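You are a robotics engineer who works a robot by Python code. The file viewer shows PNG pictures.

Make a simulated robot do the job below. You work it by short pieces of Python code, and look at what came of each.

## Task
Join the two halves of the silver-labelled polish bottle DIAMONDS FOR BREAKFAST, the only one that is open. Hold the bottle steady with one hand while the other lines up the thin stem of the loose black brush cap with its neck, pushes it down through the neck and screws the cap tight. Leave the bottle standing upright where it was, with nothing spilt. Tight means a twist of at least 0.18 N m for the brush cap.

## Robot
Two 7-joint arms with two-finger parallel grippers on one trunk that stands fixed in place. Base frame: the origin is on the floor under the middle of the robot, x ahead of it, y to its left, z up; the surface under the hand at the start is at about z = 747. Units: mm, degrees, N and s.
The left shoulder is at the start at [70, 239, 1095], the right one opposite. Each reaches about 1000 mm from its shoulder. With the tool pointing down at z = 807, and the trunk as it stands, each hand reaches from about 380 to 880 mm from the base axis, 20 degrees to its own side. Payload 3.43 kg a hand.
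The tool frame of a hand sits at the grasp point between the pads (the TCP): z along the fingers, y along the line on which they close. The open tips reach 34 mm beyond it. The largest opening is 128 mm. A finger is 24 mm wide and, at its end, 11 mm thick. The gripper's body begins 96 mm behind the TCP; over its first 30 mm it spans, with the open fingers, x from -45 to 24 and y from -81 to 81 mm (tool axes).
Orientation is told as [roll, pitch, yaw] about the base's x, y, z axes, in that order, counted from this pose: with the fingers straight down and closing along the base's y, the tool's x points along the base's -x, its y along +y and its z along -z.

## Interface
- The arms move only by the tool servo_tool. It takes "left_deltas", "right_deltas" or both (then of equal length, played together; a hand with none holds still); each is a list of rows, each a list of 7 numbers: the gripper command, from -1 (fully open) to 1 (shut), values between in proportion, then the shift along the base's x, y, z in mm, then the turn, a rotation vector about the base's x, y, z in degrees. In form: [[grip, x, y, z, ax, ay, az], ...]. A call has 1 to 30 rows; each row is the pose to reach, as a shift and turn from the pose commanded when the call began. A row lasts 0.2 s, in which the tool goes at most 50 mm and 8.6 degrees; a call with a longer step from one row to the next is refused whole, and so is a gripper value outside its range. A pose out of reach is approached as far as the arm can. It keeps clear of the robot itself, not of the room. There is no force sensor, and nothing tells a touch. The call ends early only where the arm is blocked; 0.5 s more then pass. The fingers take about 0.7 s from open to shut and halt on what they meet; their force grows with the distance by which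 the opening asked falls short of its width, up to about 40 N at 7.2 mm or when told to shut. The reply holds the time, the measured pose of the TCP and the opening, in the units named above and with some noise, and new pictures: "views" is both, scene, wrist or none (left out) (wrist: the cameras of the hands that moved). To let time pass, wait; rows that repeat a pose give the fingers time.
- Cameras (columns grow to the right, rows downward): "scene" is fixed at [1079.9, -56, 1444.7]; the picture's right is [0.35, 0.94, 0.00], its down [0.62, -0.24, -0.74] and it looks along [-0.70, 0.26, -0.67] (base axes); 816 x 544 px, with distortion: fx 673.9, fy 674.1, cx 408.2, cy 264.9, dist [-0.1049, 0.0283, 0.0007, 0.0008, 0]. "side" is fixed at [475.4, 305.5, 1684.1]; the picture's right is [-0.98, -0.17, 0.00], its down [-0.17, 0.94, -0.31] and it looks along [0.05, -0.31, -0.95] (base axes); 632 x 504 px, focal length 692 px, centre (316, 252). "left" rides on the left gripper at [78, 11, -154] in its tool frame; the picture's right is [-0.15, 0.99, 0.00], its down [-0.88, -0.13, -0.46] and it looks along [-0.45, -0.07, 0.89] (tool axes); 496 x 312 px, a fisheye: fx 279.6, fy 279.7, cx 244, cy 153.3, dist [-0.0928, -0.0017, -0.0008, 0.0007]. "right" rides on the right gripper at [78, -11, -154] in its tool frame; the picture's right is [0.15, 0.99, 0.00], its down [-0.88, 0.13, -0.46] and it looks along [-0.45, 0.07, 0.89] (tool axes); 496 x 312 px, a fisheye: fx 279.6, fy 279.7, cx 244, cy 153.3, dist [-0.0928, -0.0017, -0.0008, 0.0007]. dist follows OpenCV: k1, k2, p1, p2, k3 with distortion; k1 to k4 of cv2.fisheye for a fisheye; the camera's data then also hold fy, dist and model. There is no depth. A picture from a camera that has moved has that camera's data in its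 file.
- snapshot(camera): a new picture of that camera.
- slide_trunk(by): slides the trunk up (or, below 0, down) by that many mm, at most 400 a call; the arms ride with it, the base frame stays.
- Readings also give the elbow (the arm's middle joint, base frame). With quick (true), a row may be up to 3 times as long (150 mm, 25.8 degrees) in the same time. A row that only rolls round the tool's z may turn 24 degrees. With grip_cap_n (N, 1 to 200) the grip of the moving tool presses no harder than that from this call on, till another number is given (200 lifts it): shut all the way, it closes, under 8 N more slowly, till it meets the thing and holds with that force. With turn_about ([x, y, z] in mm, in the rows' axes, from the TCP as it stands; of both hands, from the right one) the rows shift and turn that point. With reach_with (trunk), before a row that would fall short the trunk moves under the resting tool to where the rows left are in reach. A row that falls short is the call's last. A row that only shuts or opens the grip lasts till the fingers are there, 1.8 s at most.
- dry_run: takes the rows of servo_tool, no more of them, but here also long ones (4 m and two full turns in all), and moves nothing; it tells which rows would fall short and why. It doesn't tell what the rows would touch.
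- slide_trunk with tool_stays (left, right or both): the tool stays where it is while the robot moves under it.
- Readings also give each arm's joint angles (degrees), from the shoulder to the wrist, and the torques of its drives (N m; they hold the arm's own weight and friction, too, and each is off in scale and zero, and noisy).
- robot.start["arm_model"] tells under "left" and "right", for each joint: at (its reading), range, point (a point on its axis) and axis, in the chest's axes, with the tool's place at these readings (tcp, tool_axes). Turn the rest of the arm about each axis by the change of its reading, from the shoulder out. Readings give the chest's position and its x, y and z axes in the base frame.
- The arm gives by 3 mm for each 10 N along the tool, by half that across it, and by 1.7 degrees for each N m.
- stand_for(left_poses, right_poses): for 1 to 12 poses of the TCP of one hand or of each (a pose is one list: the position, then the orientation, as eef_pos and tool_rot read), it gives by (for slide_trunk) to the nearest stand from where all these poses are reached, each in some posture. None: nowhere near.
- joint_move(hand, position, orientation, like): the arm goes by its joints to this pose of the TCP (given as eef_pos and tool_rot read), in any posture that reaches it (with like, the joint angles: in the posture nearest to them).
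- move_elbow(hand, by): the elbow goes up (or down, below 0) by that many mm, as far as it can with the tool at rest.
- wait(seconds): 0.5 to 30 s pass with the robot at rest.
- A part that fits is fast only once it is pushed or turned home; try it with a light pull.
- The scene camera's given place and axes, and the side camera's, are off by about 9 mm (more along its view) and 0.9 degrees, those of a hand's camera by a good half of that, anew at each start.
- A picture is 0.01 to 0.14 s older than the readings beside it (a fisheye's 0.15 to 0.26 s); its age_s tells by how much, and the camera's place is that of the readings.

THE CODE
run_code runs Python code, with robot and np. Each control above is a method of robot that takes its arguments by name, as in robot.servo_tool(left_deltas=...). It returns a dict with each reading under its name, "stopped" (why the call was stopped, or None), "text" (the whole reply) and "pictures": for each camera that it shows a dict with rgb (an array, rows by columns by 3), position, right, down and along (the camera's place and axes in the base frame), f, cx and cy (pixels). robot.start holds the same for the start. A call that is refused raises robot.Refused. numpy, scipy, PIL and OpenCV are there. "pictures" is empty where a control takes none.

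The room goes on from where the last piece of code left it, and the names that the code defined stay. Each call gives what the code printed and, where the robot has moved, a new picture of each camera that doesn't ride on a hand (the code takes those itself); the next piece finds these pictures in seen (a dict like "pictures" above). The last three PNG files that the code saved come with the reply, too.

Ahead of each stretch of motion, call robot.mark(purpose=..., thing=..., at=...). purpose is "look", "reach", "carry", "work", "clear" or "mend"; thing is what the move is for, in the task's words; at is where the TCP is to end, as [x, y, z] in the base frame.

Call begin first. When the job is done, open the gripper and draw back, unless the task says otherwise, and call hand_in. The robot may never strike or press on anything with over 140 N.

Request:
begin()

```text
The code runs in /workdir/runs/start0.
clock: 0.0
left_eef_pos: [441.4, 443.0, 1012.8]
left_tool_rot: [-0.1, 0.1, 0.0]
left_width: 128.0
left_joint angles: [85.3, 74.4, -56.8, 119.8, 103.9, -115.2, 48.2]
left_joint torques: [13.21, 1.66, 8.54, -1.95, 0.04, 0.05, 0.0]
left_elbow: [214.5, 641.7, 1099.1]
right_eef_pos: [717.2, -86.4, 978.0]
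right_tool_rot: [0.0, 0.1, 0.0]
right_width: 128.1
right_joint angles: [96.0, 16.3, -80.3, 68.3, -88.9, 102.5, -127.4]
right_joint torques: [31.35, 0.33, 11.09, 0.78, -0.09, 0.13, -0.04]
right_elbow: [487.6, -327.1, 1143.8]
trunk travel left (down, up): [-575.0, 365.0]
chest position: [4.8, 1.7, 1095.1]
chest axes: [[1.0, 0.0004, -0.004], [-0.0004, 1.0, -0.0015], [0.004, 0.0015, 1.0]]
at 0 s; pictures: scene, side
```

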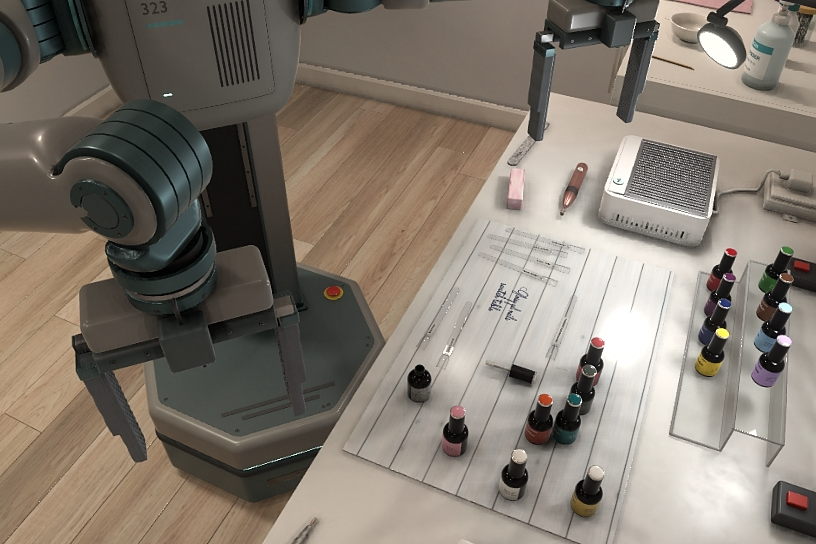

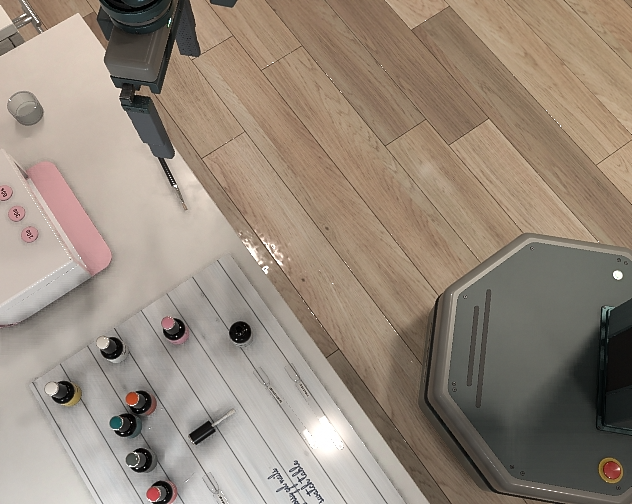

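```python
import numpy as np, cv2, json
from PIL import Image
s=robot.start
print(s.keys())
for k,v in s['pictures'].items():
    print(k,{a:(b if a!='rgb' else b.shape) for a,b in v.items()})
print(s['arm_model'])
def crop(img,x0,y0,x1,y1,k,name):
    im=Image.fromarray(img[y0:y1,x0:x1]).resize(((x1-x0)*k,(y1-y0)*k),Image.BICUBIC); im.save(name)
crop(s['pictures']['scene']['rgb'],380,320,620,480,5,'a.png')
crop(s['pictures']['side']['rgb'],100,290,300,480,5,'b.png')
```

```text
dict_keys(['stopped', 'text', 'clock', 'left_eef_pos', 'left_tool_rot', 'left_width', 'left_joint angles', 'left_joint torques', 'left_elbow', 'right_eef_pos', 'right_tool_rot', 'right_width', 'right_joint angles', 'right_joint torques', 'right_elbow', 'trunk travel left (down, up)', 'chest position', 'chest axes', 'pictures', 'arm_model'])
scene {'position': array([1079.9,  -56. , 1444.7]), 'right': array([0.3538, 0.9353, 0.    ]), 'down': array([ 0.6249, -0.2364, -0.7441]), 'along': array([-0.696 ,  0.2632, -0.6681]), 'f': 673.9, 'cx': 408.2, 'cy': 264.9, 'fy': 674.1, 'dist': array([-0.1049,  0.0283,  0.0007,  0.0008,  0.    ]), 'model': 'radial', 'age_s': 0.063, 'rgb': (544, 816, 3)}
right {'position': array([ 640.6,  -96.6, 1132.8]), 'right': array([-1.471e-01,  9.891e-01,  2.000e-04]), 'down': array([0.8807, 0.1308, 0.4551]), 'along': array([ 0.4502,  0.0671, -0.8905]), 'f': 279.6, 'cx': 244.0, 'cy': 153.3, 'fy': 279.7, 'dist': array([-0.0928, -0.0017, -0.0008,  0.0007]), 'model': 'fisheye', 'age_s': 0.197, 'rgb': (312, 496, 3)}
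left {'position': array([ 363. ,  455.1, 1165.1]), 'right': array([ 0.1456,  0.9893, -0.0025]), 'down': array([ 0.8812, -0.1284,  0.4549]), 'along': array([ 0.4497, -0.0684, -0.8906]), 'f': 279.6, 'cx': 244.0, 'cy': 153.3, 'fy': 279.7, 'dist': array([-0.0928, -0.0017, -0.0008,  0.0007]), 'model': 'fisheye', 'age_s': 0.198, 'rgb': (312, 496, 3)}
side {'position': array([ 475.4,  305.5, 1684.1]), 'right': array([-0.9847, -0.174 ,  0.    ]), 'down': array([-0.1653,  0.9357, -0.3117]), 'along': array([ 0.0542, -0.307 , -0.9502]), 'f': 692.4, 'cx': 316.0, 'cy': 252.0, 'age_s': 0.101, 'rgb': (504, 632, 3)}
{'left': {'at': [85.29, 74.36, -56.8, 119.84, 103.88, -115.19, 48.22], 'range': [[-66.0, 170.0], [-23.0, 147.0], [-147.0, 147.0], [2.0, 144.0], [-164.0, 164.0], [-115.0, 115.0], [-172.0, 172.0]], 'point': [[65.6, 161.6, 0.9], [65.6, 237.8, 1.0], [100.1, 361.5, -1.5], [208.3, 642.9, 8.4], [294.3, 593.8, 61.8], [431.7, 439.2, 159.8], [432.1, 439.3, 104.8]], 'axis': [[0.0, -1.0, -0.0015], [0.0781, -0.0015, 0.9969], [-0.2687, -0.963, 0.0196], [0.4604, -0.1463, -0.8756], [-0.6002, 0.6755, -0.4284], [-0.7454, -0.6666, -0.0066], [-0.007, -0.0021, 1.0]], 'slides': [False, False, False, False, False, False, False], 'tcp': [433.3, 439.7, -76.2], 'tool_axes': [[-1.0, -0.0003, -0.007], [-0.0004, 1.0, 0.0021], [0.007, 0.0021, -1.0]]}, 'right': {'at': [95.95, 16.31, -80.31, 68.3, -88.94, 102.52, -127.44], 'range': [[-66.0, 170.0], [-23.0, 147.0], [-147.0, 147.0], [2.0, 144.0], [-164.0, 164.0], [-115.0, 115.0], [-172.0, 172.0]], 'point': [[65.6, -165.0, 0.4], [65.6, -241.1, 0.3], [188.2, -277.2, 13.5], [482.7, -330.6, 50.8], [572.3, -267.1, 75.5], [707.8, -89.8, 126.5], [708.1, -89.6, 71.5]], 'axis': [[0.0, -1.0, -0.0015], [0.1077, 0.0015, -0.9942], [0.9542, -0.281, 0.1029], [-0.1532, -0.1631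, 0.9747], [0.5917, 0.7748, 0.2226], [-0.7942, 0.6077, -0.0042], [0.007, 0.0022, -1.0]], 'slides': [False, False, False, False, False, False, False], 'tcp': [709.4, -89.2, -109.5], 'tool_axes': [[-1.0, -0.0004, -0.007], [-0.0004, 1.0, 0.0022], [0.007, 0.0022, -1.0]]}}
at 0 s; pictures: a.png, b.png
```

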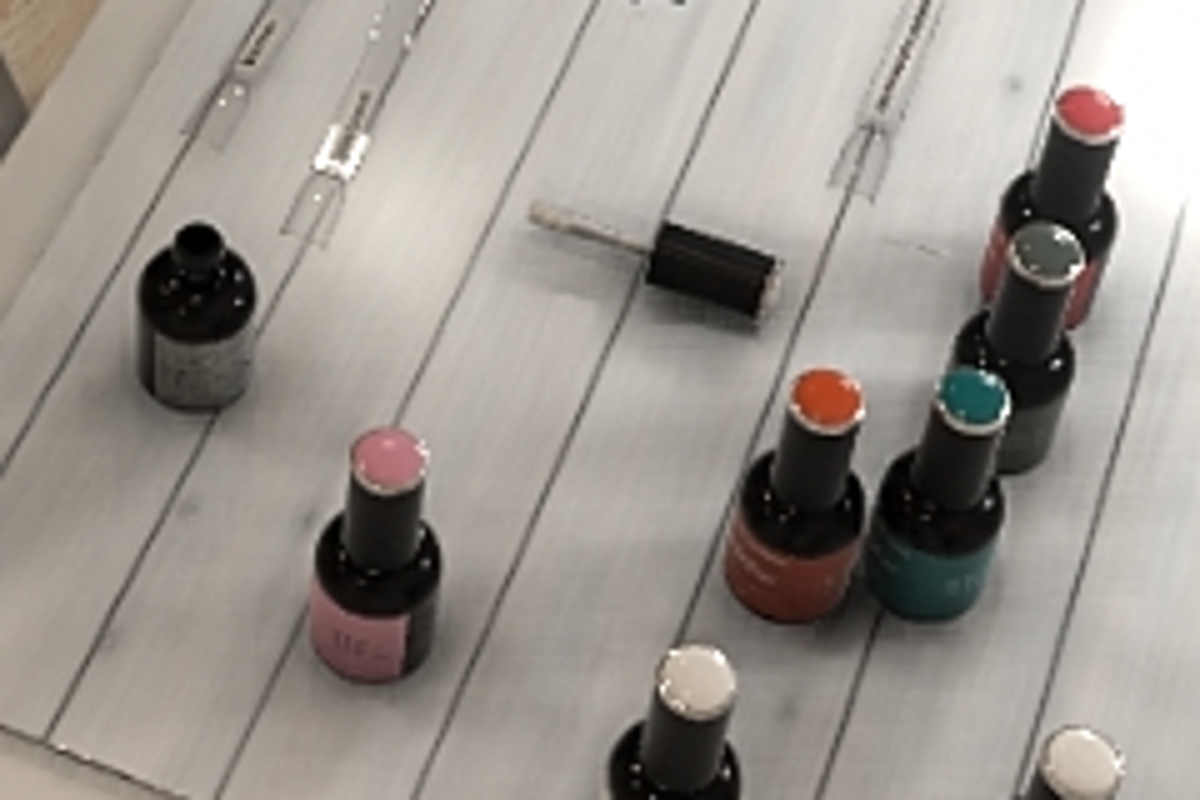

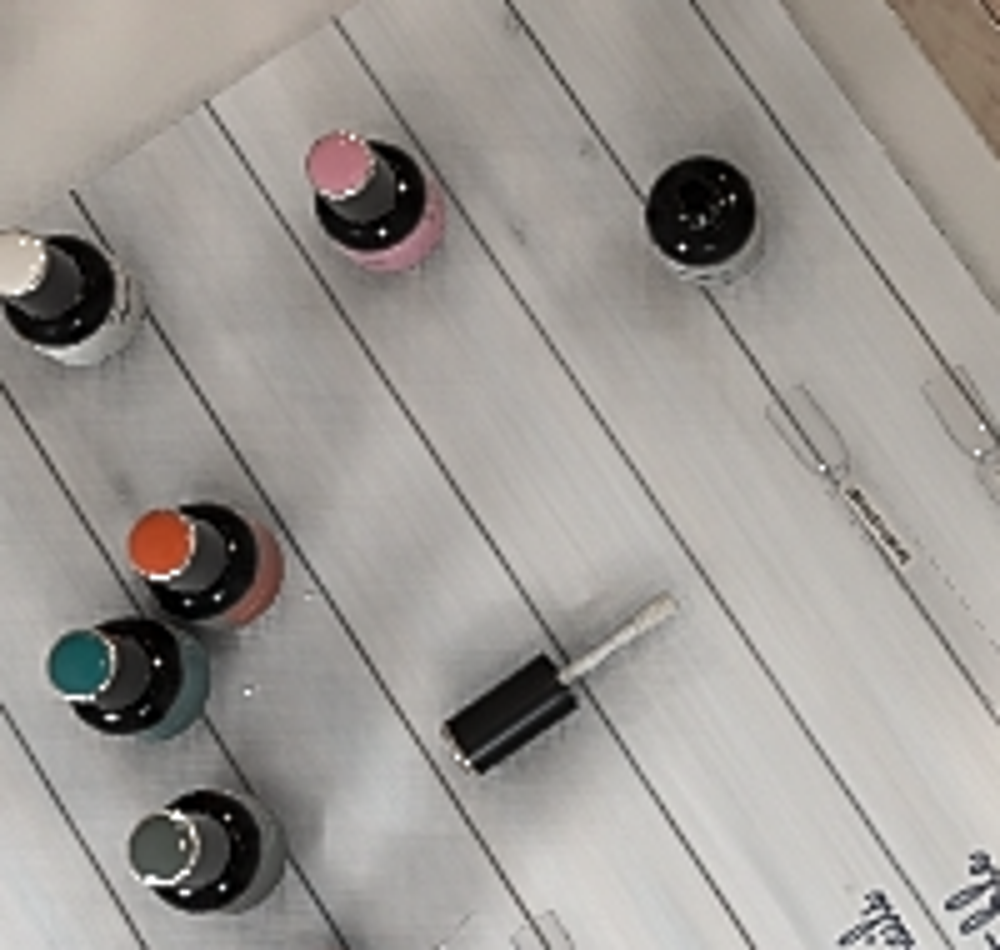

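```python
from scipy.spatial.transform import Rotation as Rot
from scipy.optimize import least_squares
def camR(c): return np.array([c['right'],c['down'],c['along']])
def Kof(c): return np.array([[c['f'],0,c['cx']],[0,c.get('fy',c['f']),c['cy']],[0,0,1.]])
def ray(c,uv):
    uv=np.array(uv,float).reshape(-1,1,2); K=Kof(c)
    if c.get('model')=='fisheye': n=cv2.fisheye.undistortPoints(uv,K,np.array(c['dist'],float))
    elif 'dist' in c: n=cv2.undistortPoints(uv,K,np.array(c['dist'],float))
    else: n=cv2.undistortPoints(uv,K,np.zeros(5))
    n=n.reshape(-1,2); d=np.c_[n,np.ones(len(n))]@camR(c); d/=np.linalg.norm(d,axis=1)[:,None]
    return d[0] if len(d)==1 else d
def proj(c,P):
    P=np.array(P,float).reshape(-1,3); q=((P-c['position'])@camR(c).T).reshape(-1,1,3); K=Kof(c)
    if c.get('model')=='fisheye': u,_=cv2.fisheye.projectPoints(q,np.zeros(3),np.zeros(3),K,np.array(c['dist'],float))
    else: u,_=cv2.projectPoints(q,np.zeros(3),np.zeros(3),K,np.array(c.get('dist',np.zeros(5)),float))
    u=u.reshape(-1,2); return u[0] if len(u)==1 else u
def onz(c,uv,z):
    d=ray(c,uv); return c['position']+d*(z-c['position'][2])/d[2]
def tri(*obs):
    A=np.zeros((3,3));b=np.zeros(3)
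    for c,uv in obs:
        d=ray(c,uv);M=np.eye(3)-np.outer(d,d);A+=M;b+=M@c['position']
    P=np.linalg.solve(A,b)
    return P,[float(np.linalg.norm(np.cross(P-c['position'],ray(c,uv)))) for c,uv in obs]
np.set_printoptions(precision=2,suppress=True,linewidth=150)
sc=s['pictures']['scene'];sd=s['pictures']['side']
A=lambda x,y:(380+x/5-.4,320+y/5-.4); B=lambda x,y:(100+x/5-.4,290+y/5-.4)
pts={'neck':(A(198,240),B(694,194)),'pink':(A(390,457),B(340,163)),'orange':(A(827,398),B(161,543)),'teal':(A(973,397),B(81,663)),'grey':(A(1047,252),B(163,848)),
'tip':(A(532,210),B(675,600)),'capend':(A(772,289),B(460,751)),'capmouth':(A(657,252),B(562,678)),'white':(A(697,680),B(15,264))}
for k,(a,b) in pts.items(): print(k,*tri((sc,a),(sd,b)))
print('corner',tri((sc,(343,449)),(sd,(231,254))))
for k in ['left','right']:
    Image.fromarray(s['pictures'][k]['rgb']).resize((992,624),Image.BICUBIC).save(k+'.png')
```

```text
neck [603.19 140.91 816.42] [2.4827196144764665, 2.4827196144764168]
pink [689.1  152.16 835.01] [2.447053840831555, 2.4470538408315896]
orange [709.14 250.4  834.22] [2.730543139397919, 2.7305431393978243]
teal [720.76 281.21 834.15] [2.660719414271289, 2.660719414271312]
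grey [690.7  319.04 834.08] [2.54023341349657, 2.540233413496702]
tip [592.16 237.96 774.08] [2.3069915885680756, 2.3069915885679584]
capend [637.68 283.86 774.33] [2.776679577177781, 2.776679577177808]
capmouth [616.33 261.93 774.24] [2.530395051071866, 2.530395051071893]
white [762.62 190.36 832.71] [2.8620554303774215, 2.862055430377424]
corner (array([643.96,  29.22, 761.5 ]), [1.9556773601995907, 1.9556773601995423])
at 0 s; pictures: left.png, right.png
```

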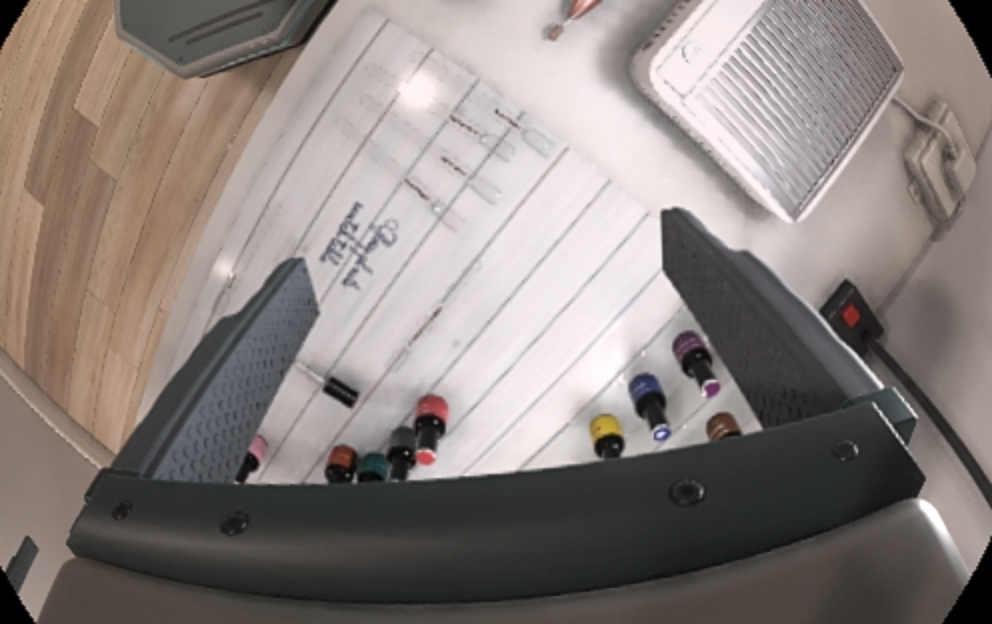

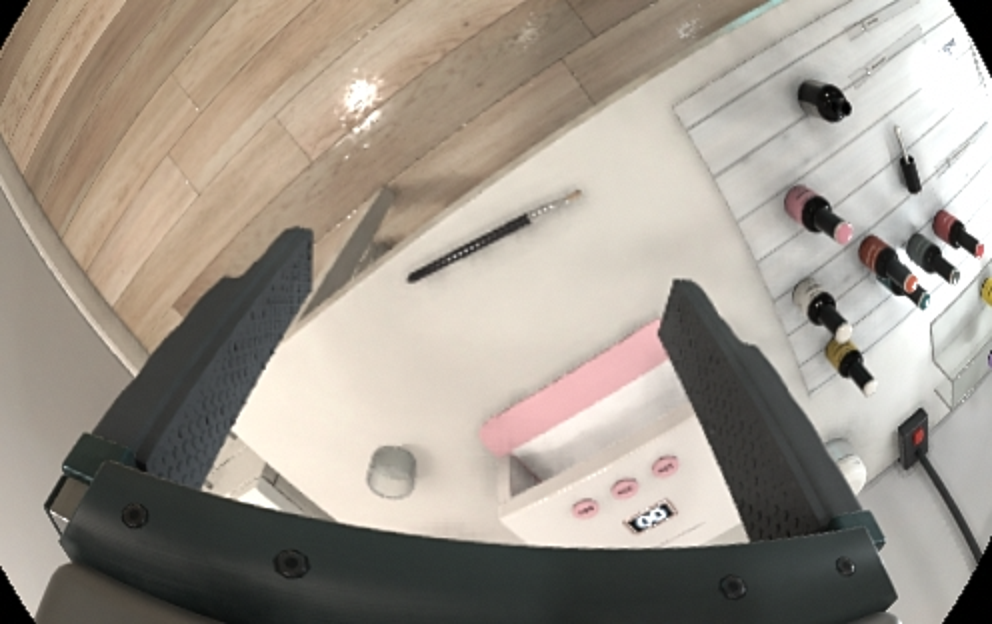

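```python
from PIL import ImageDraw
def snap(cam,n=6):
    ims=[];c=None;ps=[];Rs=[]
    for i in range(n):
        r=robot.snapshot(camera=cam); c=dict(r['pictures'][cam]); ims.append(c['rgb'].astype(np.float32)); ps.append(c['position']);Rs.append(camR(c))
    c['rgb']=np.clip(np.mean(ims,0),0,255).astype(np.uint8); c['rgbf']=np.mean(ims,0)
    c['position']=np.mean(ps,0); R=np.mean(Rs,0); U,_,V=np.linalg.svd(R); R=U@V
    c['right'],c['down'],c['along']=R
    c['r']=r
    return c
def zoom(c,x0,y0,x1,y1,k,name=None,gamma=1.0,marks=None,step=10):
    img=c['rgbf'] if 'rgbf' in c else c['rgb'].astype(np.float32)
    H,W=img.shape[:2]; x0=max(0,int(x0));y0=max(0,int(y0));x1=min(W,int(x1));y1=min(H,int(y1))
    a=cv2.resize(img[y0:y1,x0:x1],None,fx=k,fy=k,interpolation=cv2.INTER_CUBIC)
    a=(np.clip(a/255,0,1)**gamma*255).astype(np.uint8)
    im=Image.fromarray(a); d=ImageDraw.Draw(im)
    for x in range((x0//step+1)*step,x1,step):
        X=(x-x0+.5)*k; d.line([X,0,X,8],fill=(255,0,0)); d.text((X-8,9),str(x),fill=(255,0,0))
    for y in range((y0//step+1)*step,y1,step):
        Y=(y-y0+.5)*k; d.line([0,Y,8,Y],fill=(255,0,0)); d.text((10,Y-5),str(y),fill=(255,0,0))
    if marks is not None:
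        for m in np.array(marks).reshape(-1,2):
            X=(m[0]-x0+.5)*k;Y=(m[1]-y0+.5)*k; d.ellipse([X-1.5,Y-1.5,X+1.5,Y+1.5],fill=(0,255,0))
    if name: im.save(name)
    return im
C0={k:snap(k,8) for k in ['scene','side','left','right']}
print(C0['left']['r']['text'])
zoom(C0['left'],100,0,400,260,4,'a.png',step=20)
zoom(C0['right'],300,0,496,220,5,'b.png',step=20)
zoom(C0['scene'],330,200,816,544,3,'c.png',step=20)
```

```text
taken
at 0 s; pictures: a.png, b.png, c.png
```

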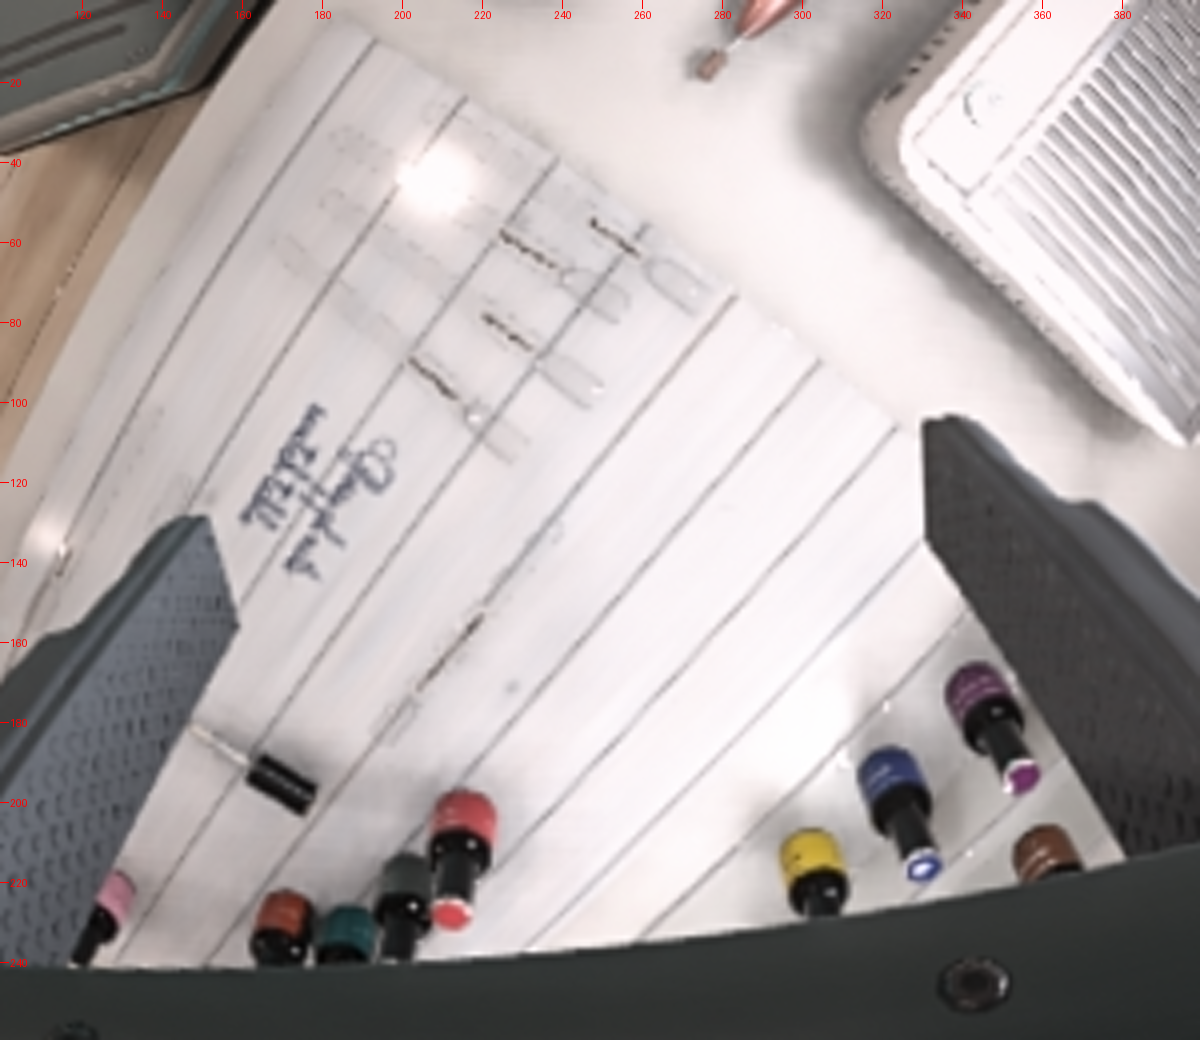

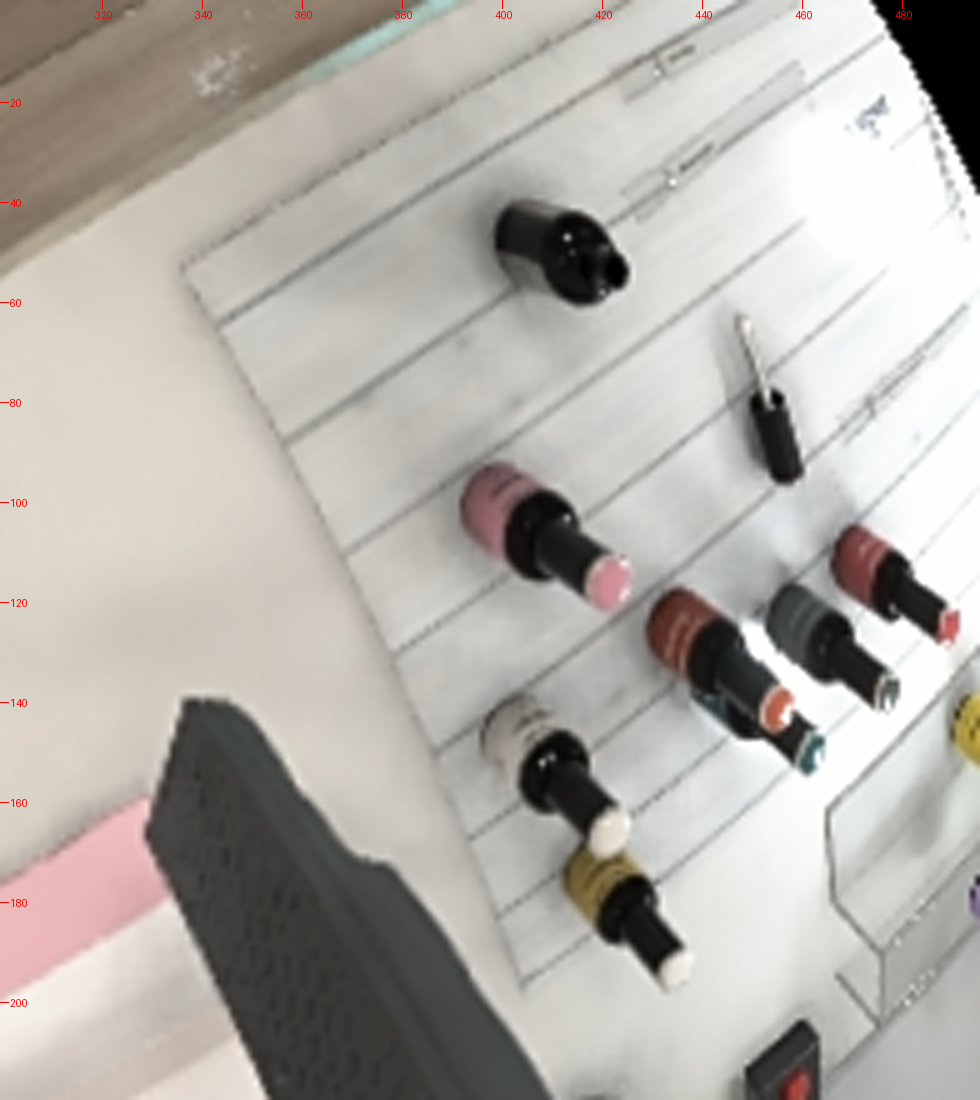

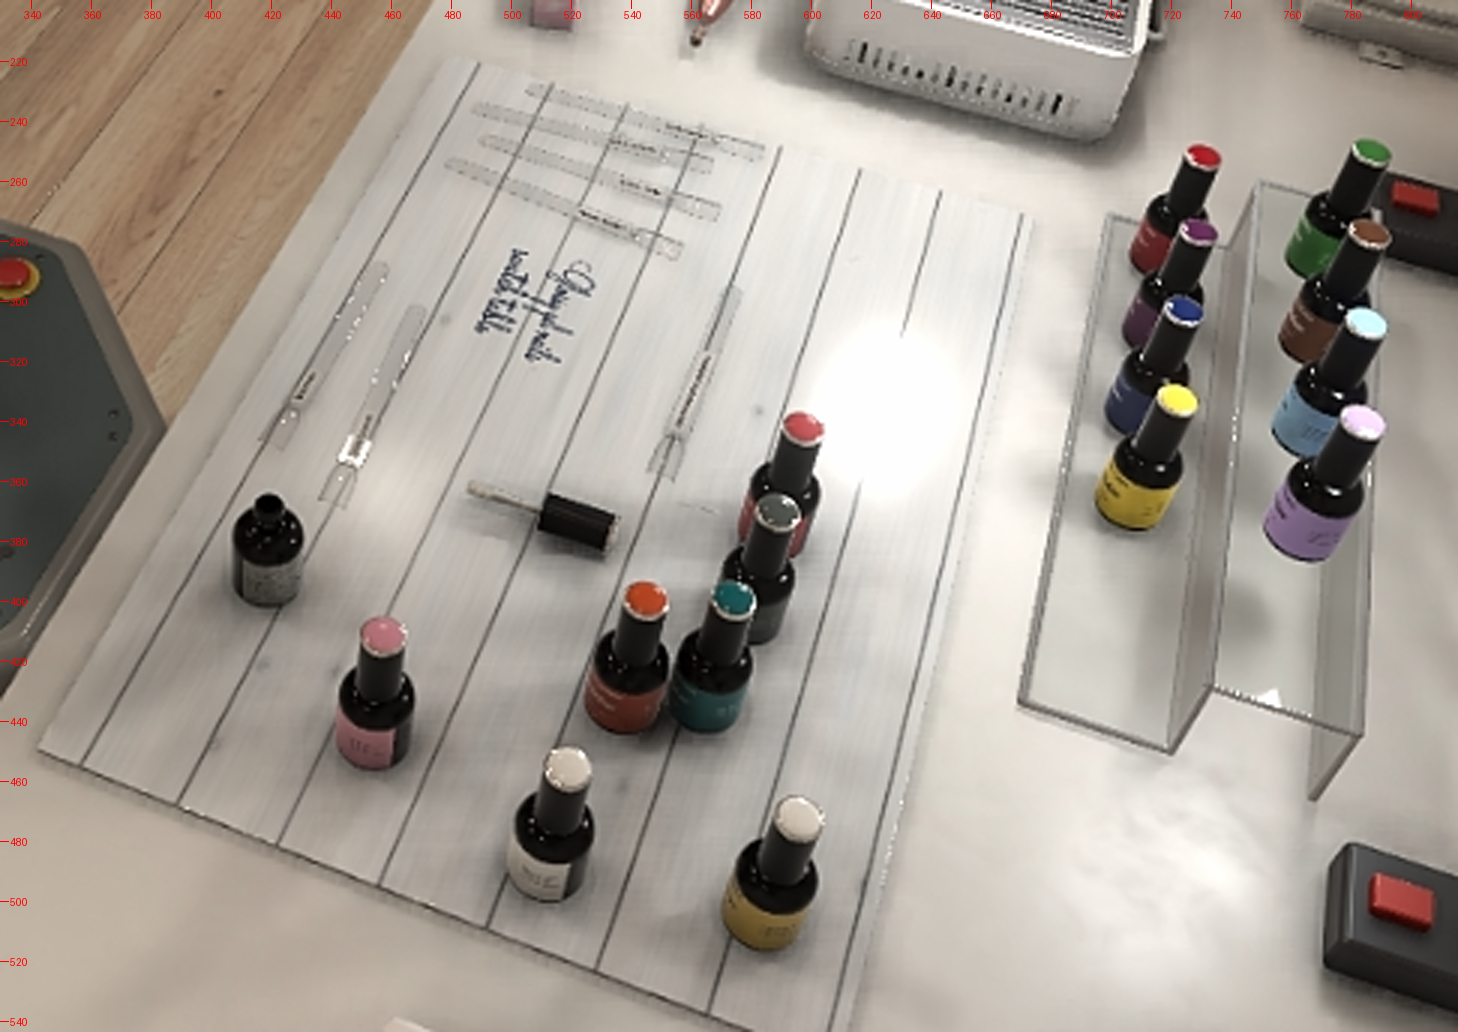

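```python
zoom(C0['side'],20,240,420,504,4,'a.png',step=20)
a=zoom(C0['scene'],500,60,680,160,6,step=20,gamma=.7); b=zoom(C0['scene'],90,360,330,480,5,step=20,gamma=.7)
im=Image.new('RGB',(1200,1200)); im.paste(a,(0,0)); im.paste(b,(0,600)); im.save('b.png')
a=zoom(C0['side'],110,0,260,180,6,'c.png',step=20,gamma=.7)
```

```text
at 0 s; pictures: a.png, b.png, c.png
```

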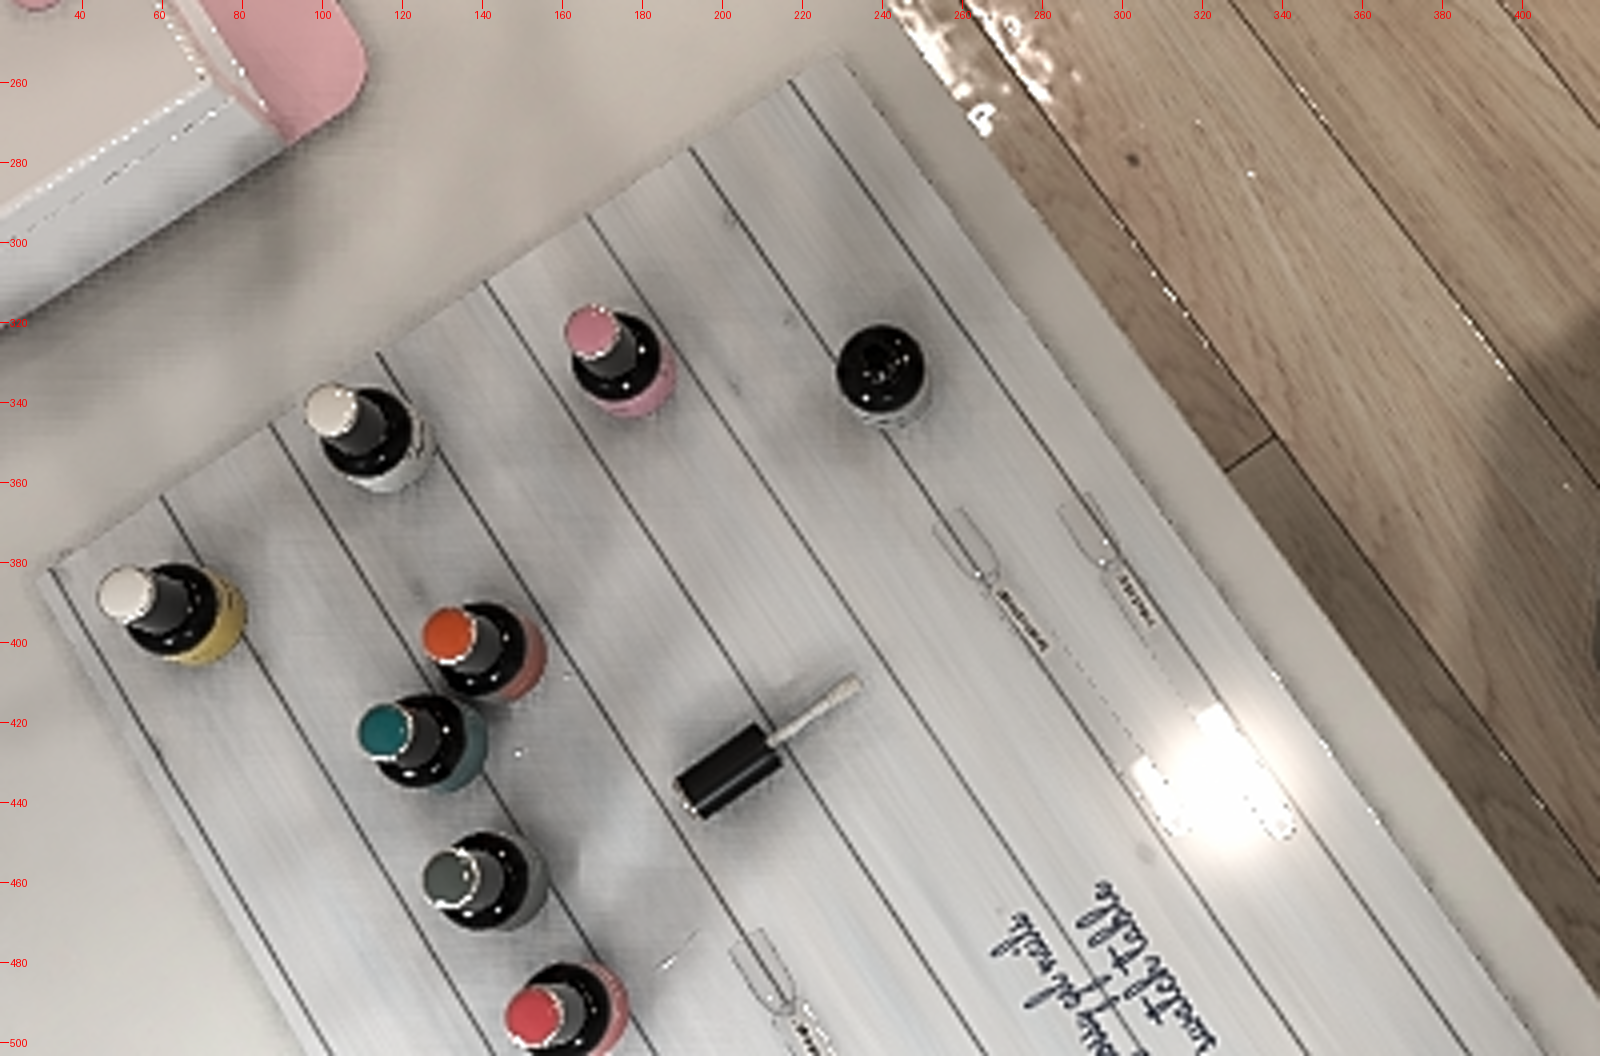

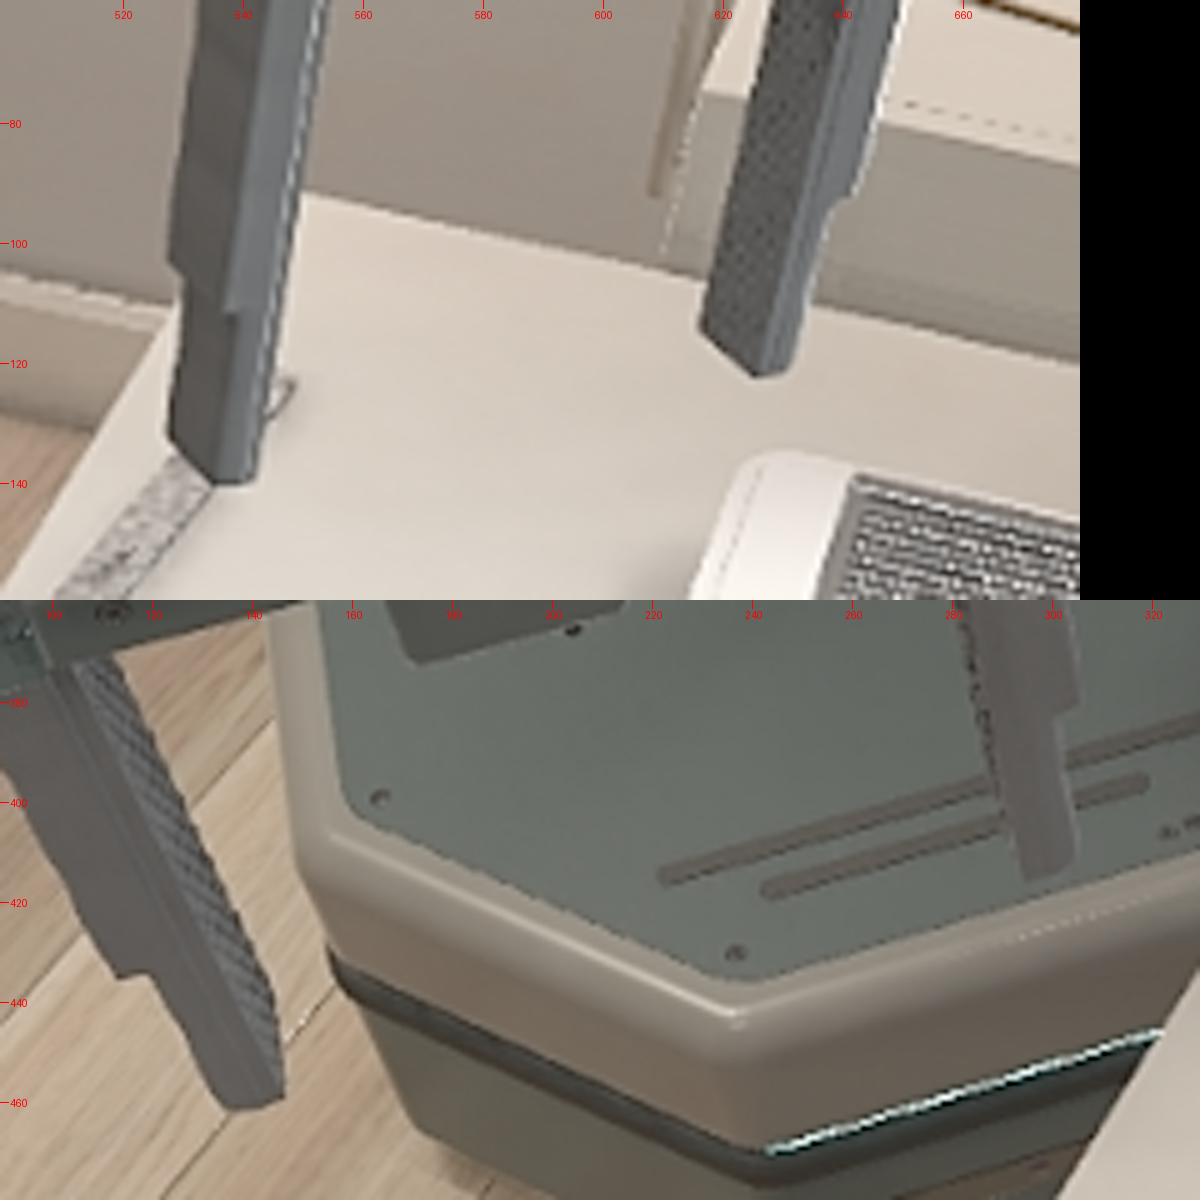

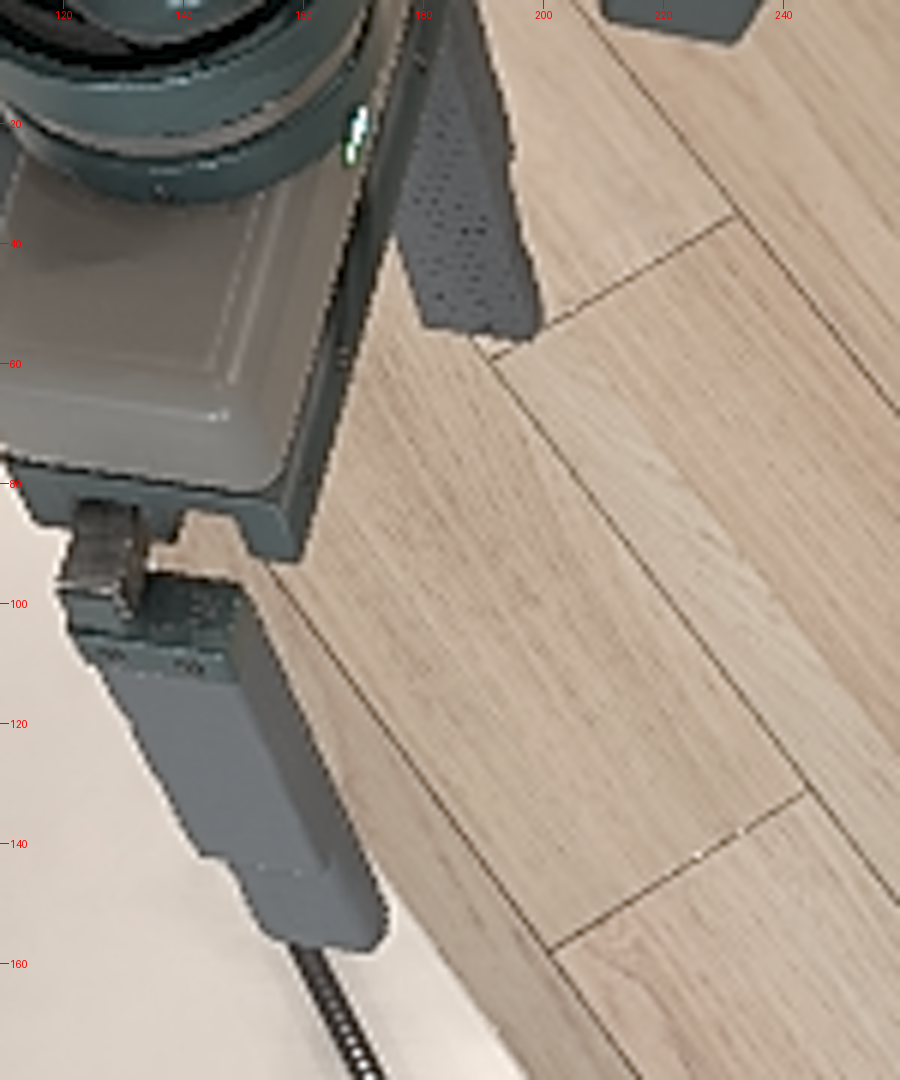

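```python
R0=np.diag([-1.,1,-1])
def toolR(rpy): return Rot.from_euler('xyz',rpy,degrees=True).as_matrix()@R0
def rpy_of(R): return Rot.from_matrix(R@R0.T).as_euler('xyz',degrees=True)
def state(n=6):
    rs=[robot.wait(seconds=0.5)] if False else None
def Z(x0,y0,k): return lambda x,y:(x0+x/k-.5,y0+y/k-.5)
print(C0['left']['r'].keys())
pl=np.array(s['left_eef_pos']);Rl=toolR(s['left_tool_rot']);pr=np.array(s['right_eef_pos']);Rr=toolR(s['right_tool_rot'])
for nm,p,R in [('left',pl,Rl),('right',pr,Rr)]:
    print(nm,'cam in tool',R.T@(C0[nm]['position']-p))
    for x in(12,-12):
        for y in(-64,64):
            P=p+R@[x,y,34]; print(x,y,proj(C0[nm],P),proj(C0['scene'],P),proj(C0['side'],P))
a=zoom(C0['left'],130,110,190,170,8,gamma=.8);b=zoom(C0['left'],310,90,370,150,8,gamma=.8)
c=zoom(C0['right'],125,100,185,160,8,gamma=.8);d=zoom(C0['right'],310,125,370,185,8,gamma=.8)
im=Image.new('RGB',(960,960)); 
for i,q in enumerate([a,b,c,d]): im.paste(q,(i%2*480,i//2*480))
im.save('a.png')
```

```text
dict_keys(['stopped', 'text', 'taken', 'pictures'])
left cam in tool [  78.67   11.83 -152.18]
12 -64 [157.23 131.43] [542.74 140.98] [350.96 569.91]
12 64 [328.71 107.79] [623.96 124.59] [327.77 727.36]
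-12 -64 [165.27 159.29] [551.93 150.26] [325.57 565.02]
-12 64 [329.6  137.66] [634.17 133.18] [300.8 721.8]
right cam in tool [  76.87  -10.2  -154.67]
12 -64 [158.29 103.95] [153.36 450.55] [197.1   62.75]
12 64 [328.52 127.66] [296.28 409.35] [172.48 155.22]
-12 -64 [157.31 133.68] [156.21 473.68] [178.19  59.85]
-12 64 [320.64 155.53] [302.9  430.38] [152.71 152.03]
at 0 s; pictures: a.png
```

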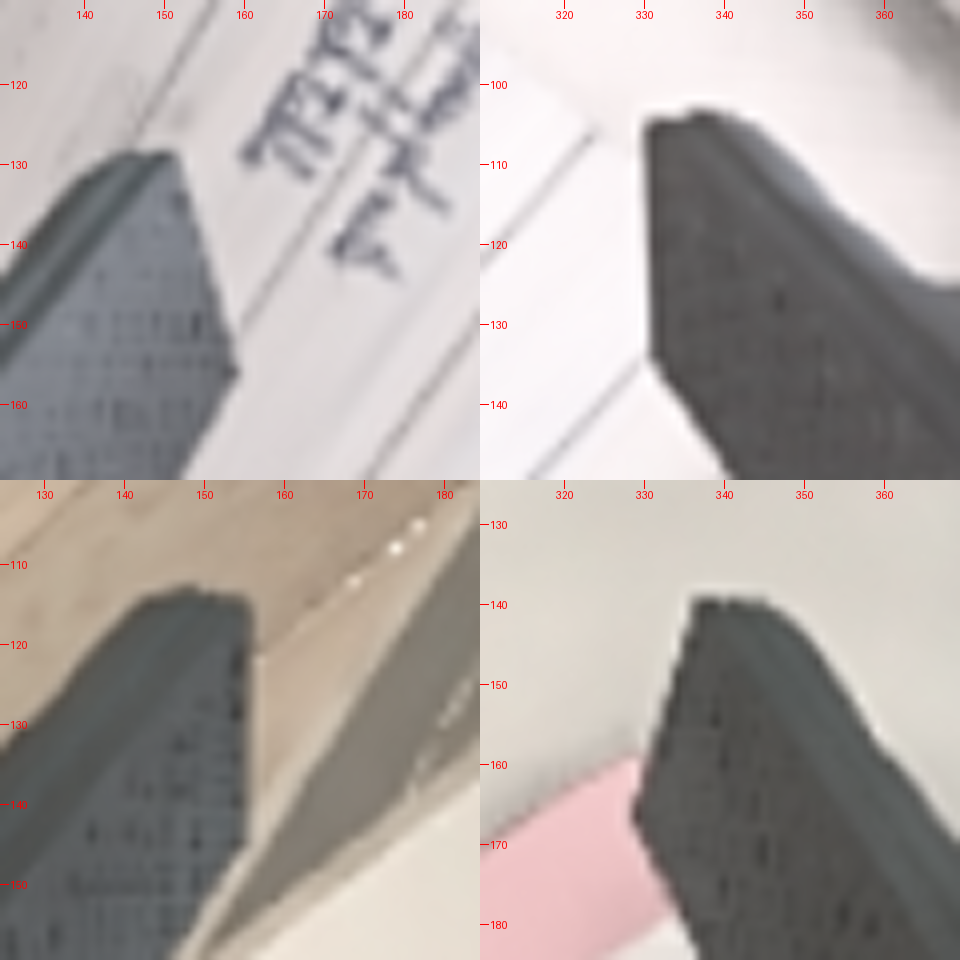

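```python
zl=Z(100,0,4);zr=Z(300,0,5);zs=Z(330,200,3);zd=Z(20,240,4)
views={'sc0':('scene',C0['scene']),'sd0':('side',C0['side']),'l0':('left',C0['left']),'r0':('right',C0['right'])}
obs=[]
def add(v,z,d,w=0.6):
    for k,p in d.items(): obs.append((v,k,np.array(z(*p) if z else p,float),w))
add('sc0',zs,{'mA1':(79,768),'mA2':(176,806),'mA3':(276,846),'mA4':(379,887),'mA5':(486,929),'mA6':(595,971),'mA7':(708,1016),
 'mB1':(479,63),'mB2':(553,83),'mB5':(781,146),'mB6':(861,168),'mB7':(942,190),'mB8':(1024,213),'mK1':(446,319),'mK2':(758,410),
 'tpink':(384,634),'torange':(646,598),'tteal':(734,597),'tgrey':(778,511),'tred':(803,426),'twhite':(568,768),'tyel':(799,817),'neck':(269,505),
 'rblue':(1183,310),'rpurp':(1198,232),'tip':(469,486),'capend':(613,532),'capmouth':(545,511)})
add('sd0',zd,{'mA1':(790,80),'mA2':(690,147),'mA3':(587,213),'mA4':(484,281),'mA5':(377,351),'mA6':(270,423),'mA7':(161,495),'mA8':(50,568),'mK1':(1146,853),
 'tpink':(592,331),'torange':(449,634),'tteal':(385,730),'tgrey':(451,878),'tred':(533,1015),'twhite':(332,408),'tyel':(125,593),'neck':(876,358),'tip':(860,680),'capend':(687,802),'capmouth':(769,742)})
add('r0',zr,{'mA1':(219,326),'mA2':(284,444),'mA3':(343,556),'mA4':(394,659),'mA5':(437,755),'mA6':(471,841),'mA7':(499,917),'mA8':(521,983),
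 'tpink':(609,583),'torange':(777,709),'tteal':(812,752),'tgrey':(886,692),'tred':(949,625),'twhite':(609,831),'tyel':(677,967),'neck':(616,271),'tip':(741,314),'mK2':(916,437)})
add('l0',zl,{'mB1':(377,38),'mB2':(467,96),'mB3':(559,158),'mB4':(650,222),'mB5':(737,292),'mB6':(821,359),'mB7':(898,427),'mK2':(511,687),'tred':(453,914),'rblue':(924,867),'rpurp':(1022,776),'capmouth':(257,768),'capend':(311,801)})
# fingertip corners: (view, hand, tool point, px, sigma)
fobs=[('l0','L',(12,-64,34),(151.6,128.3),.6),('l0','L',(-12,-64,34),(159.3,156.0),.6),('l0','L',(12,64,34),(330.1,104.4),.6),('l0','L',(-12,64,34),(331.0,134.3),.6),
('r0','R',(12,-64,34),(156,114.3),.6),('r0','R',(-12,-64,34),(155.3,145.2),.6),('r0','R',(12,64,34),(336.2,139.0),.6),('r0','R',(-12,64,34),(328.3,167.2),.6),
('sc0','L',(12,64,34),(616,114.3),1),('sc0','L',(-12,64,34),(625.2,122.6),1),('sc0','L',(-12,-64,34),(542.5,139.5),1.2),
('sc0','R',(-12,-64,34),(146.3,459),1.5),('sc0','R',(-12,64,34),(294,416),1.5),('sd0','R',(-12,-64,34),(180,54),1),('sd0','R',(12,-64,34),(198.5,56.3),1.2)]
fobs=[(v,(pl+Rl@t if h=='L' else pr+Rr@t),np.array(u),w) for v,h,t,u,w in fobs]
CN=['scene','side','left','right']
def corr(c,d):
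    R=camR(c); c2=dict(c); c2['position']=c['position']+R.T@d[:3]; R2=Rot.from_rotvec(np.radians(d[3:])).as_matrix()@R
    c2['right'],c2['down'],c2['along']=R2; return c2
def BA(verbose=True,zprior=(748,3)):
    names=sorted({o[1] for o in obs}); P0={}
    for n in names:
        oo=[(views[v][1],u) for v,k,u,w in obs if k==n]
        P0[n]=tri(*oo)[0] if len(oo)>1 else onz(*oo[0],748)
    vn=[v for v in views if views[v][0] in('left','right')]
    x0=np.r_[np.zeros(24),748,822,np.concatenate([P0[n] for n in names]),np.zeros(6*len(vn))]
    idx={n:26+3*i for i,n in enumerate(names)}; vo=26+3*len(names)
    def f(x,det=False):
        cs={v:corr(c,x[6*CN.index(n):6*CN.index(n)+6]) for v,(n,c) in views.items()}
        r=[]
        for i,v in enumerate(vn):
            d=x[vo+6*i:vo+6*i+6]; cs[v+'_']=cs[v]; cs[v]=corr(cs[v],d); r+=list(d/[.3,.3,.3,.08,.08,.08])
        for v in views:
            oo=[o for o in obs if o[0]==v]
            if oo:
                e=proj(cs[v],[x[idx[o[1]]:idx[o[1]]+3] for o in oo]).reshape(-1,2)-[o[2] for o in oo]
                if det: print(v,'rms',np.sqrt((e**2).mean()).round(2),[(o[1],q.round(1)) for o,q in zip(oo,e) if np.abs(q).max()>1.0])
                r+=list((e/np.array([o[3] for o in oo])[:,None]).ravel())
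        for v,P,u,w in fobs:
            e=proj(cs.get(v+'_',cs[v]),P)-u; r+=list(e/w)
            if det: print('f',v,e,end='; ')
        for i,n in enumerate(CN):
            sg=[7,7,12,.7,.7,.7] if i<2 else [4,4,5,.6,.6,.6]
            r+=list(x[6*i:6*i+6]/sg)
        for n in names:
            if n[0]=='m': r.append((x[idx[n]+2]-x[24])/.1)
            if n[0]=='t' and n!='tip': r.append((x[idx[n]+2]-x[25])/.2)
        r.append((x[24]-zprior[0])/zprior[1])
        return np.array(r)
    o=least_squares(f,x0,loss='soft_l1',f_scale=2)
    x=o.x
    cov=np.linalg.inv(o.jac.T@o.jac); sg=np.sqrt(np.diag(cov))
    D={n:x[6*i:6*i+6] for i,n in enumerate(CN)}; P={n:x[idx[n]:idx[n]+3] for n in names}
    if verbose:
        f(x,True); print(); print(D); print('mat z',x[24],sg[24],'tops',x[25])
        for n in names:
            if n[0]!='m' or n in('mA1','mB1','mA8'): print(n,P[n],sg[idx[n]:idx[n]+3])
    return D,P,x[24]
D,P,zm=BA(zprior=(748,30))
```

```text
sc0 rms 0.19 []
sd0 rms 0.17 []
l0 rms 0.19 []
r0 rms 0.26 []
f l0 [ 0.1 -0.7]; f l0 [0.6  0.72]; f l0 [-0.22 -0.56]; f l0 [-0.28  0.84]; f r0 [ 0.19 -0.13]; f r0 [0.34 0.09]; f r0 [ 0.17 -0.3 ]; f r0 [-0.77  0.19]; f sc0 [-0.71 -0.92]; f sc0 [ 0.17 -0.65]; f sc0 [ 0.54 -0.81]; f sc0 [-0.28  0.5 ]; f sc0 [-1.47  0.46]; f sd0 [-0.23  0.05]; f sd0 [0.27 0.48]; 
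{'scene': array([ 4.74,  4.34, -1.14,  0.72, -0.45,  0.05]), 'side': array([-1.44,  6.49,  4.03,  0.06,  0.21, -0.45]), 'left': array([ 1.61,  2.96,  8.47, -0.35, -0.06,  0.36]), 'right': array([ -2.96, -10.01,  11.17,   0.29,  -0.14,  -0.15])}
mat z 748.6273248615337 1.5134619565224399 tops 819.5699940342022
capend [646.78 292.   758.04] [1.06 1.23 1.89]
capmouth [625.57 269.97 757.5 ] [1.05 1.17 1.88]
mA1 [668.33  46.   748.62] [0.89 0.74 1.52]
mA8 [875.48 253.93 748.62] [1.26 1.46 1.52]
mB1 [329.68 384.75 748.62] [1.55 1.18 1.52]
neck [610.7  147.7  798.81] [0.92 0.86 1.58]
rblue [671.34 554.73 820.82] [1.22 1.59 1.59]
rpurp [633.34 595.82 820.13] [1.23 1.63 1.59]
tgrey [700.46 326.63 819.56] [0.93 1.3  1.3 ]
tip [600.5  245.59 756.71] [1.06 1.11 1.87]
torange [718.72 257.23 819.59] [0.87 1.15 1.3 ]
tpink [697.6  158.11 819.56] [0.79 0.91 1.29]
tred [666.65 360.14 819.58] [1.  1.3 1.3]
tteal [730.44 288.47 819.59] [0.88 1.24 1.3 ]
twhite [772.52 195.58 819.54] [0.81 1.07 1.29]
tyel [819.67 261.72 819.56] [0.87 1.29 1.3 ]
at 0 s; pictures: none, as the robot has not moved
```

```python
def rowto(g,p0,R0_,p,R): return [float(g),*map(float,np.array(p)-p0),*map(float,np.degrees(Rot.from_matrix(R@R0_.T).as_rotvec()))]
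capc=(P['capend']+P['capmouth'])/2; neck=P['neck'].copy()
al=25
Rg=toolR([0,al,45]); 
pg=np.r_[capc[:2],zm+9]-Rg@[-2,0,30]
print('grasp',pg)
Ri=toolR([0,al-90,-35]); pi_=np.r_[neck[:2],zm+58]-Ri@[-2,0,30]
Rv=lambda y:toolR([0,0,y]); pv=np.r_[neck[:2],zm+46+34]
def Rside(tilt,az): # tool z toward azimuth az, tilt below horizontal, camera up
    z=np.array([np.cos(np.radians(az))*np.cos(np.radians(tilt)),np.sin(np.radians(az))*np.cos(np.radians(tilt)),-np.sin(np.radians(tilt))])
    x=np.array([0,0,1.])-z*z[2]; x/=np.linalg.norm(x); return np.c_[x,np.cross(z,x),z]
Rb=Rside(10,55); pb=np.r_[neck[:2],zm+19]-Rb@[0,0,15]
print(rpy_of(Rb),pb)
Lp=[(pg-Rg[:,2]*60,Rg),(pg,Rg),(pg+[0,0,80],Rg),(pi_+[0,0,60],Ri),(pi_,Ri),(pv,Rv(0))]
r=robot.dry_run(left_deltas=[rowto(0,pl,Rl,p,R) for p,R in Lp]); print(r['text'])
r=robot.dry_run(right_deltas=[rowto(0,pr,Rr,p,R) for p,R in [(pb-Rb[:,2]*70,Rb),(pb,Rb)]]); print(r['text'])
r=robot.stand_for(left_poses=[[*map(float,p),*map(float,rpy_of(R))] for p,R in Lp],right_poses=[[*map(float,pb),*map(float,rpy_of(Rb))]]); print(r)
```

```text
grasp [643.86 288.67 785.66]
[   0.   80. -125.] [602.23 135.6  770.23]
every row is in reach
every row is in reach
{'stopped': None, 'text': 'by: 0.0', 'by': 0.0, 'pictures': {}}
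at 0 s; pictures: scene, side
```

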